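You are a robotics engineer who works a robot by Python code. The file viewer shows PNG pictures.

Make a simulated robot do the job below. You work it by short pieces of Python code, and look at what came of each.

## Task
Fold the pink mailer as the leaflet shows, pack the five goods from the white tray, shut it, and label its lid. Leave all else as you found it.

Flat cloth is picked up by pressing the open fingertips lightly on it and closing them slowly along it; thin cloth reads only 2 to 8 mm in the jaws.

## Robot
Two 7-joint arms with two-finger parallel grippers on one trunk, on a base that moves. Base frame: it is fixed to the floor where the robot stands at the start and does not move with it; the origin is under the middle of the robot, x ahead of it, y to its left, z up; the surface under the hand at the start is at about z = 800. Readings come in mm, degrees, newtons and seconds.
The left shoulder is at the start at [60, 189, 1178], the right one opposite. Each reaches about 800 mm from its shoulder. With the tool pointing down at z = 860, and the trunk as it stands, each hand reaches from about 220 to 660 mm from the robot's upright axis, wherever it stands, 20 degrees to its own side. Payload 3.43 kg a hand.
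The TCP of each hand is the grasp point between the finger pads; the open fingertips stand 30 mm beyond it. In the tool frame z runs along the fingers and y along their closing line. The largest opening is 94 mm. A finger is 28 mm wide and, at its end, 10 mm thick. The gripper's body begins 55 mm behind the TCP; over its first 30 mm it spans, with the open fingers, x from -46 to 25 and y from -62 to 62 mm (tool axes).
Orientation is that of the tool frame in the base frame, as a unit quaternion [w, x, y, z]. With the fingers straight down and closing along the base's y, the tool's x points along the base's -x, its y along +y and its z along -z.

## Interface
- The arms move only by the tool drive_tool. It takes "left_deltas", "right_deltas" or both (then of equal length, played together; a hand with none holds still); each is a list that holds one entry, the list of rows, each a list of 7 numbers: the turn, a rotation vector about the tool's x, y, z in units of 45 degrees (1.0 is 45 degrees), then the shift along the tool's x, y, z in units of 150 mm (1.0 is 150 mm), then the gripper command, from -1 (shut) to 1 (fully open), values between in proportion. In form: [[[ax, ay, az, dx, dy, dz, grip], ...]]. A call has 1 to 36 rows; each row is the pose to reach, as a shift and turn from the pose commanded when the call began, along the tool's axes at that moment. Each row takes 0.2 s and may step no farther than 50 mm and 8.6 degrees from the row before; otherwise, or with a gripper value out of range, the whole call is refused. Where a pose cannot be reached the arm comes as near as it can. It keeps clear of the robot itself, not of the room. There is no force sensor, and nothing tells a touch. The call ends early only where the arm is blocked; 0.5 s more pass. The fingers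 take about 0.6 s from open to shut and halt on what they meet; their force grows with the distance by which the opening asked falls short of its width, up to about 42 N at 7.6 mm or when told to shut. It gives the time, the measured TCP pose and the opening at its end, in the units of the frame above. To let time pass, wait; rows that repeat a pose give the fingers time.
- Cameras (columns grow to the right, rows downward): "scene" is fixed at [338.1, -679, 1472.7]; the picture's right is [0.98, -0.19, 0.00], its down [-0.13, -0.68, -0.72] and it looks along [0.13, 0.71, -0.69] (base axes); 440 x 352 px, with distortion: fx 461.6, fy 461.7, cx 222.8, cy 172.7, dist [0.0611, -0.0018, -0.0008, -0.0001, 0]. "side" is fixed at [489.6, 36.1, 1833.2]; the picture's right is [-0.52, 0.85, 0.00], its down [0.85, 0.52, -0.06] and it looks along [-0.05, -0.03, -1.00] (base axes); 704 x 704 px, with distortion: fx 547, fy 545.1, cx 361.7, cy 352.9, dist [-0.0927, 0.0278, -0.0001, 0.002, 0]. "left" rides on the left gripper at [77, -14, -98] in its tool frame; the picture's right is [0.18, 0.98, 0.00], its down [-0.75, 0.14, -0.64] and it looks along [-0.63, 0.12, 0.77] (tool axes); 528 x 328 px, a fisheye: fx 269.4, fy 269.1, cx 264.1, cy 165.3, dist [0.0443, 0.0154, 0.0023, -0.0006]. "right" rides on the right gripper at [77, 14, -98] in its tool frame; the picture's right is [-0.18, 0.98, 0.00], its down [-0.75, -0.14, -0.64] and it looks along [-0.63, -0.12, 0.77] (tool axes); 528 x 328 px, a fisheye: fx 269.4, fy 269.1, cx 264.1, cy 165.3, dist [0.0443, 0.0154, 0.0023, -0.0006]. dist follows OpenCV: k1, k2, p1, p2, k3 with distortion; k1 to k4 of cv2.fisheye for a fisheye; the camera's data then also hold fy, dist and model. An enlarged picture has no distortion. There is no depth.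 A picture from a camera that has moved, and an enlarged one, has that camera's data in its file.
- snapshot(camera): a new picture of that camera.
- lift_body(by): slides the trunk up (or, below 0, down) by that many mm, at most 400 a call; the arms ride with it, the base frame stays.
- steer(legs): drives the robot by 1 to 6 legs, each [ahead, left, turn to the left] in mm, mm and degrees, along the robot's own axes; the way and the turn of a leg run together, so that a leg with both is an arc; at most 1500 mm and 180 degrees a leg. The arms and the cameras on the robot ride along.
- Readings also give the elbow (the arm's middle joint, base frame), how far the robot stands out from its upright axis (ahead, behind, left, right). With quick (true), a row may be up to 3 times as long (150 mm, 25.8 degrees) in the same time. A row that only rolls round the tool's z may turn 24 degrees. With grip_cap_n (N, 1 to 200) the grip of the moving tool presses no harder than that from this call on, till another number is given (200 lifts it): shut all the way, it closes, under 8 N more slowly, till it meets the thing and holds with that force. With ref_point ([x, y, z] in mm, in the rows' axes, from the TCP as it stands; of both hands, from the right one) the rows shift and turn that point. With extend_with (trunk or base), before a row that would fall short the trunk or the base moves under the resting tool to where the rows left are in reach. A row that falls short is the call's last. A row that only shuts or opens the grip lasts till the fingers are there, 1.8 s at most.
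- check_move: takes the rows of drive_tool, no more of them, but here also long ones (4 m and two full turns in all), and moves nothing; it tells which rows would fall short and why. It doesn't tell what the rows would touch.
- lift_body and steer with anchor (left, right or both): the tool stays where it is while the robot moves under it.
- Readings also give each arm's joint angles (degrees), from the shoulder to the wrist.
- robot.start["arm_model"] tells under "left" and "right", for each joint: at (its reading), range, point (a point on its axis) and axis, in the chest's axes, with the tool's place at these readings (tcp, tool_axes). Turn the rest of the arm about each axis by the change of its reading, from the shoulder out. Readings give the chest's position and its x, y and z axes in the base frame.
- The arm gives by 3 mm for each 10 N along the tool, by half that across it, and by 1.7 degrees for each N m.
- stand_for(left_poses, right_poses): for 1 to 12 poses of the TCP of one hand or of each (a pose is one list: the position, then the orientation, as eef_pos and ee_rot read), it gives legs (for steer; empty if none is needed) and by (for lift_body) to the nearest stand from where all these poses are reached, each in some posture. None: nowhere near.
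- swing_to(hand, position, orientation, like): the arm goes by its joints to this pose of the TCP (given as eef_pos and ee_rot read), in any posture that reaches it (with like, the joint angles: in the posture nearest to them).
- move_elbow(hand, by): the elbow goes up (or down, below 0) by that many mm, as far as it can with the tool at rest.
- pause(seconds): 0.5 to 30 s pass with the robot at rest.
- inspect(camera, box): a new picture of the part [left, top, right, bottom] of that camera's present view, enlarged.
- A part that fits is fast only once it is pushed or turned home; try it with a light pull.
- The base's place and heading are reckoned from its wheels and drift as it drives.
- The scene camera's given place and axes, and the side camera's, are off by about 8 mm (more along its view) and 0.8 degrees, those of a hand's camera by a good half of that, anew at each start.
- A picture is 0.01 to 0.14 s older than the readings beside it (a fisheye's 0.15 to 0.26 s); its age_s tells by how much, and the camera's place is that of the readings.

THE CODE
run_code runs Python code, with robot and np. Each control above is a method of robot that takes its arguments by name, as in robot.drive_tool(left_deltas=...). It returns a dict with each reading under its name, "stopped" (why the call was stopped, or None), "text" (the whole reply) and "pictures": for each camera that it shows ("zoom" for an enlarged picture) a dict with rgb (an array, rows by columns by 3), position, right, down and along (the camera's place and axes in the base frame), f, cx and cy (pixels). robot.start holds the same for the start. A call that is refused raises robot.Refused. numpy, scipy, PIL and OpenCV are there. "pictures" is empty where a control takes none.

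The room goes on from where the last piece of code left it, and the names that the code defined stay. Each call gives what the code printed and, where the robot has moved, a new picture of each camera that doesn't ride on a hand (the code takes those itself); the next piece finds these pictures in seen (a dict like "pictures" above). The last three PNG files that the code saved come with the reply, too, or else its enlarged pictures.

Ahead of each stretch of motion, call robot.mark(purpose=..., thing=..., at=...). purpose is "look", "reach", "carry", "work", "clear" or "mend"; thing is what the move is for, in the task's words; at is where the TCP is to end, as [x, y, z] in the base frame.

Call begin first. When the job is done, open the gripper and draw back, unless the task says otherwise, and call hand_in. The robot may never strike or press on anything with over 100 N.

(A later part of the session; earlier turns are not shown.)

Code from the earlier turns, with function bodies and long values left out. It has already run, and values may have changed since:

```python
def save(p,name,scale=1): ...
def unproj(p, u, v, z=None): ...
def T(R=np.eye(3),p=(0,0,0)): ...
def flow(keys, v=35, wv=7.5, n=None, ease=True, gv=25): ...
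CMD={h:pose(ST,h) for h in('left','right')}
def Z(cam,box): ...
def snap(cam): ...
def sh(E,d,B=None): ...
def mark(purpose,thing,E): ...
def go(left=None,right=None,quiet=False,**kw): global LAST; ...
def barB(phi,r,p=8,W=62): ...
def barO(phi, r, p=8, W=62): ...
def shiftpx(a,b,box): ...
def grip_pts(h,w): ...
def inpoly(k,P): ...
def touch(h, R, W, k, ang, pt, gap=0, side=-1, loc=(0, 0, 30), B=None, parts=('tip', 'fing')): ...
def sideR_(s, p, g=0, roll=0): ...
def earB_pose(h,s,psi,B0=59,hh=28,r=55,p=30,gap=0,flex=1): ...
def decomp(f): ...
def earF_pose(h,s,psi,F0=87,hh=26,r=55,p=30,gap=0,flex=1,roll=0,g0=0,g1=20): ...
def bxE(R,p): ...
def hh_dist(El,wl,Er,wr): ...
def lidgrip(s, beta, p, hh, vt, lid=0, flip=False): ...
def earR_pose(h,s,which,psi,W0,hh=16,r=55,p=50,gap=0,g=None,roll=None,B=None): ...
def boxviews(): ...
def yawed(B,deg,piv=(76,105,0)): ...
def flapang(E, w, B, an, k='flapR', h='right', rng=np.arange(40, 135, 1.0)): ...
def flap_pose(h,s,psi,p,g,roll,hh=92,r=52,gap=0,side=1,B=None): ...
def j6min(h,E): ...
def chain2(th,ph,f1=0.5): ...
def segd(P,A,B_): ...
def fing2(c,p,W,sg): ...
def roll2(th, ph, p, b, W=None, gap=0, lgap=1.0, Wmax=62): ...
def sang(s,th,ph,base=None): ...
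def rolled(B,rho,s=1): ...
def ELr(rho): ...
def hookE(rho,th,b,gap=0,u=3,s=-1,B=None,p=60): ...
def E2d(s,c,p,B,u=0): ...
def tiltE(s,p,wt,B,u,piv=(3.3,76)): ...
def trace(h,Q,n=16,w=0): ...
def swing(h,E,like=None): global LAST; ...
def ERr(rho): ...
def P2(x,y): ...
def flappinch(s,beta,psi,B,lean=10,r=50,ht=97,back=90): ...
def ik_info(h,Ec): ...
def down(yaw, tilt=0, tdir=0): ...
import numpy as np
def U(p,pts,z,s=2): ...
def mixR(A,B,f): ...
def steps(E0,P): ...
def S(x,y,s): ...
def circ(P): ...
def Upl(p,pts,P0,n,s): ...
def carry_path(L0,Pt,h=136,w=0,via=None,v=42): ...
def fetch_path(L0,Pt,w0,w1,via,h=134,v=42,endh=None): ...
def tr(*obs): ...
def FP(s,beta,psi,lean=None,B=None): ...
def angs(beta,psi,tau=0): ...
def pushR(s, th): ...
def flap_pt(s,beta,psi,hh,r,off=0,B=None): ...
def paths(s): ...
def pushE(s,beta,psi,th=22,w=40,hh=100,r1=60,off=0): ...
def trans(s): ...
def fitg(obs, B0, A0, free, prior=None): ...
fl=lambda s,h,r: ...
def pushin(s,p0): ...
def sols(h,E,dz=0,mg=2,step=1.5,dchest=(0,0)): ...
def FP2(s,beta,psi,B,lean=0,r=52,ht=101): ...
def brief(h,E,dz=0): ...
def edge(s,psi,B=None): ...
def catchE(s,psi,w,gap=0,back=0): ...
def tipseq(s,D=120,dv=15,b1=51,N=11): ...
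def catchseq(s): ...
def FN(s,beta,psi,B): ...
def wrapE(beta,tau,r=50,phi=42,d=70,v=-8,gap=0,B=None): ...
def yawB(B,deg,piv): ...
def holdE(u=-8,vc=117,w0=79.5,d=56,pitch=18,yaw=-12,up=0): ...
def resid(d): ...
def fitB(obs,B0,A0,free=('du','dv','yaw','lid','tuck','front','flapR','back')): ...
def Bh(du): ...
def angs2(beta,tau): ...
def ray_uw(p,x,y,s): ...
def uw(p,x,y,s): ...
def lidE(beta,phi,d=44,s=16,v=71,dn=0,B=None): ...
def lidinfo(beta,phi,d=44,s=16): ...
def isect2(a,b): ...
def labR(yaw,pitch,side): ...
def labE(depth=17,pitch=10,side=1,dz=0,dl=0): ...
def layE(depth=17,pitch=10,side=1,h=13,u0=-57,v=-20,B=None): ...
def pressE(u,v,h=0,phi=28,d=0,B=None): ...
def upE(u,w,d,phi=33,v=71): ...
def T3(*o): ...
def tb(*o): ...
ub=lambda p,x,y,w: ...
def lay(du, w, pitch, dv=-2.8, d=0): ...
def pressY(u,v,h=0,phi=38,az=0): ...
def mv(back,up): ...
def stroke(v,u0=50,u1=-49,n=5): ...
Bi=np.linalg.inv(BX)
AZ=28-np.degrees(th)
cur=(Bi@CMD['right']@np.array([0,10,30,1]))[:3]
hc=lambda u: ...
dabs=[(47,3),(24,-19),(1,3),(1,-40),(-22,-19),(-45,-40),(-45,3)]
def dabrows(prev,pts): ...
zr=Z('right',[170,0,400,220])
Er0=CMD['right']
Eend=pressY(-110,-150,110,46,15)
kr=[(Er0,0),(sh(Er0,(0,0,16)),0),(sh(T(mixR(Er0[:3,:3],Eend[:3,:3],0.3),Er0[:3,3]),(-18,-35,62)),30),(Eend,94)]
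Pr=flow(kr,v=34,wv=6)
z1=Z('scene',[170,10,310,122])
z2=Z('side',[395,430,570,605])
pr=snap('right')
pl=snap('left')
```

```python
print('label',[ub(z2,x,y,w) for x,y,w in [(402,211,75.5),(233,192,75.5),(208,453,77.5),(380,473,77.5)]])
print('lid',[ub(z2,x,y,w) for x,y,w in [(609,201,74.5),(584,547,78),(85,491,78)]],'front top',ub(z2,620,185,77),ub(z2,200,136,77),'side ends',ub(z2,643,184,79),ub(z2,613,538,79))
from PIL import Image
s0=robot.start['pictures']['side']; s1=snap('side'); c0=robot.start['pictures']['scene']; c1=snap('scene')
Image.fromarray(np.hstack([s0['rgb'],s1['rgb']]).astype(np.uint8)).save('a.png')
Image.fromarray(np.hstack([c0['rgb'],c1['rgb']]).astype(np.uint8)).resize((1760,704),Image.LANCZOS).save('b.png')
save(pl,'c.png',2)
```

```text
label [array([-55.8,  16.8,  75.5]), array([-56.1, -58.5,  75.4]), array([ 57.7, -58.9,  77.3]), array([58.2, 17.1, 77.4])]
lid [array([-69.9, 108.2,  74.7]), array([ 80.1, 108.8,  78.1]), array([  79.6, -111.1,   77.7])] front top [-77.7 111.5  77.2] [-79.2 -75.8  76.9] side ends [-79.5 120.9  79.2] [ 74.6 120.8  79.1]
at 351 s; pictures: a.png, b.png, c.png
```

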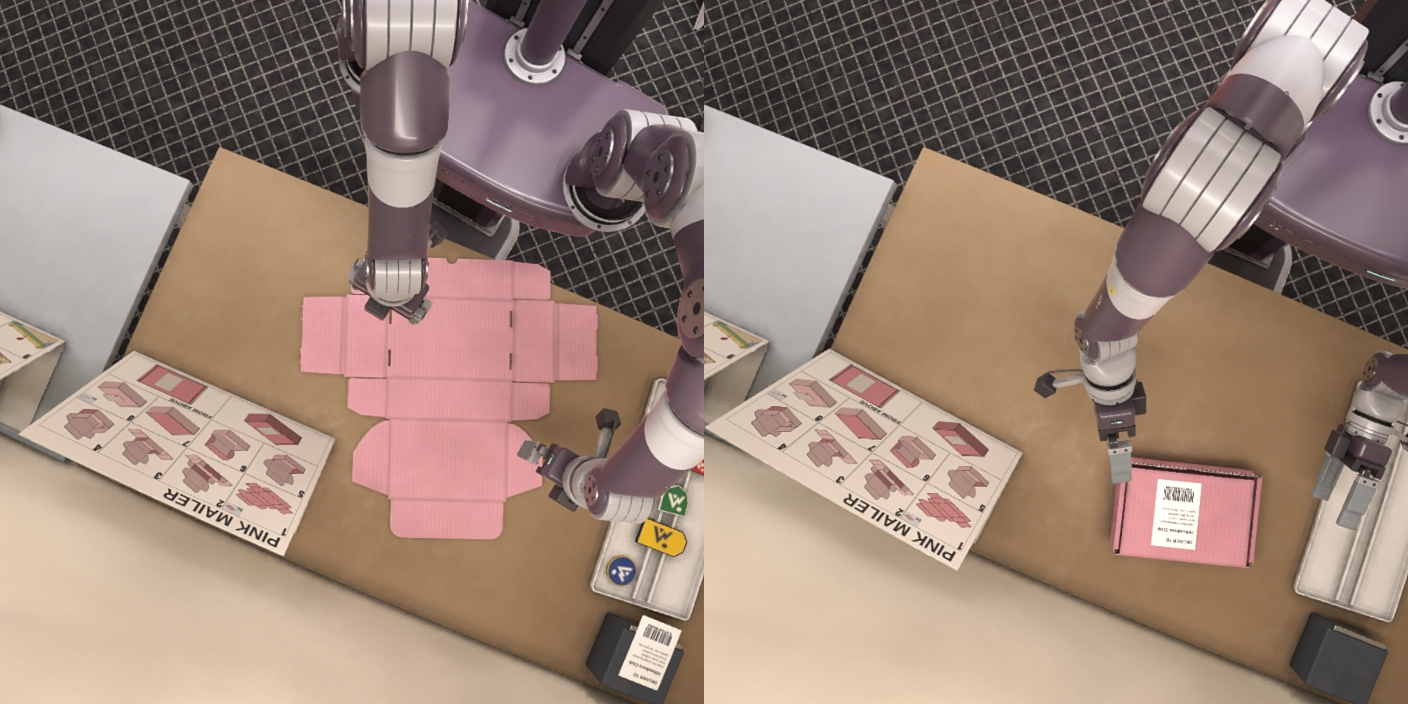

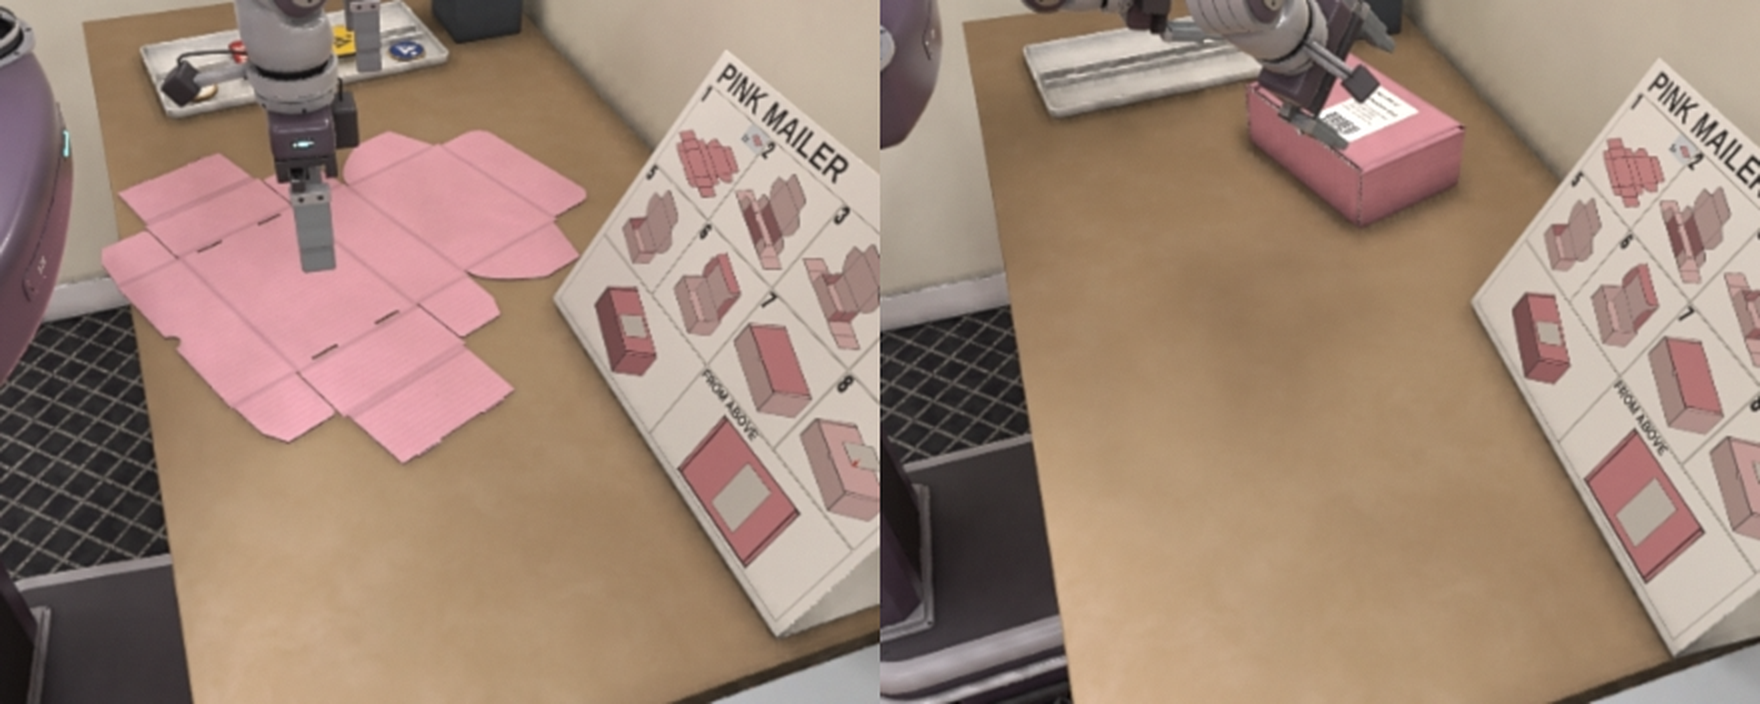

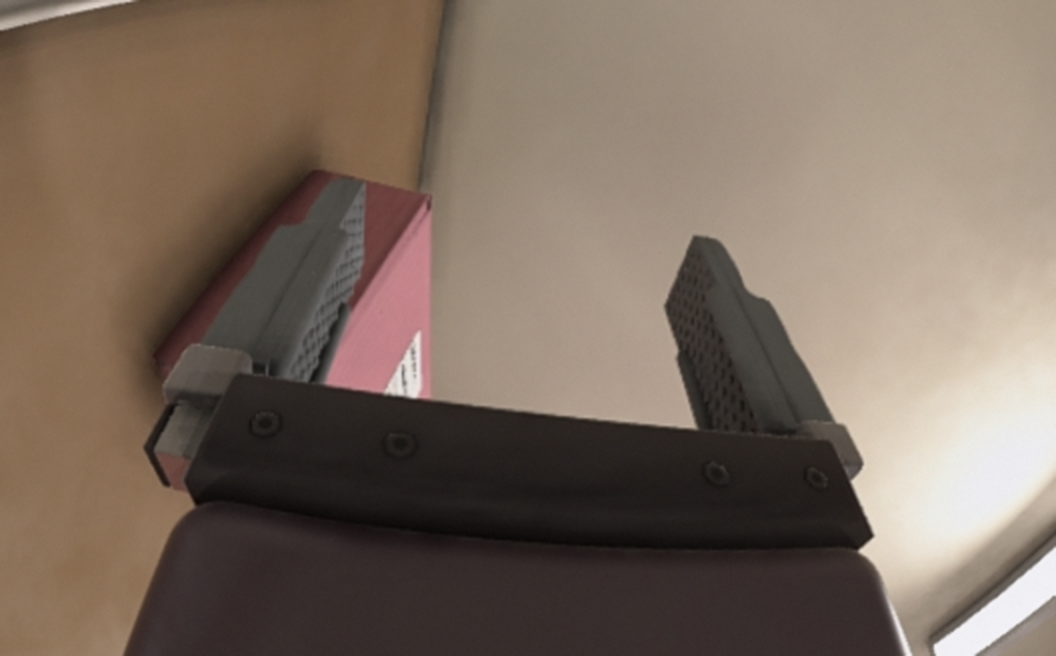

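```python
s0c=dict(s1); s0c['rgb']=s0['rgb']
A0=np.array([unproj(s1,x,y,801) for x,y in [(334,438),(136,351)]]); A1=np.array([unproj(s1,x,y,801) for x,y in [(318,453),(126,349)]])
print(np.round(A0),np.round(A1),np.linalg.norm(A1-A0,axis=1))
ang=lambda A:np.arctan2(*(A[0]-A[1])[[1,0]]); th=ang(A1)-ang(A0); print(np.degrees(th))
R2=np.array([[np.cos(th),-np.sin(th)],[np.sin(th),np.cos(th)]]); m0=A0.mean(0)[:2]; m1=A1.mean(0)[:2]
e=(A0[0]-A0[1])[:2]; Wd=np.linalg.norm(e); e/=Wd; nb=np.array([e[1],-e[0]])
tl=tr((s1,254,570,1),(c1,1660-880,58,2)); print('top-left now',tl, 'depth',np.dot(tl[0][:2]-m1,R2@nb))
for dep in (0,65,130,200,260):
    print(dep,[round(float(np.linalg.norm(R2@(nb*dep+e*s)+m1-(m0+nb*dep+e*s))),1) for s in (-Wd/2,0,Wd/2)])
```

```text
[[ 598.   42.  801.]
 [ 654. -367.  801.]] [[ 637.   31.  801.]
 [ 661. -386.  801.]] [40.81 20.22]
-4.555845663128125
top-left now (array([ 784.7,   40.1, 1063.4]), array([0.3, 0.3])) depth 147.85384967279003
0 [17.9, 27.6, 41.6]
65 [22.9, 31.1, 44.0]
130 [28.0, 35.0, 46.9]
200 [33.5, 39.5, 50.3]
260 [38.2, 43.6, 53.6]
at 351 s; pictures: none, as the robot has not moved
```

Request:
hand_in()

```text
Handed in.
```

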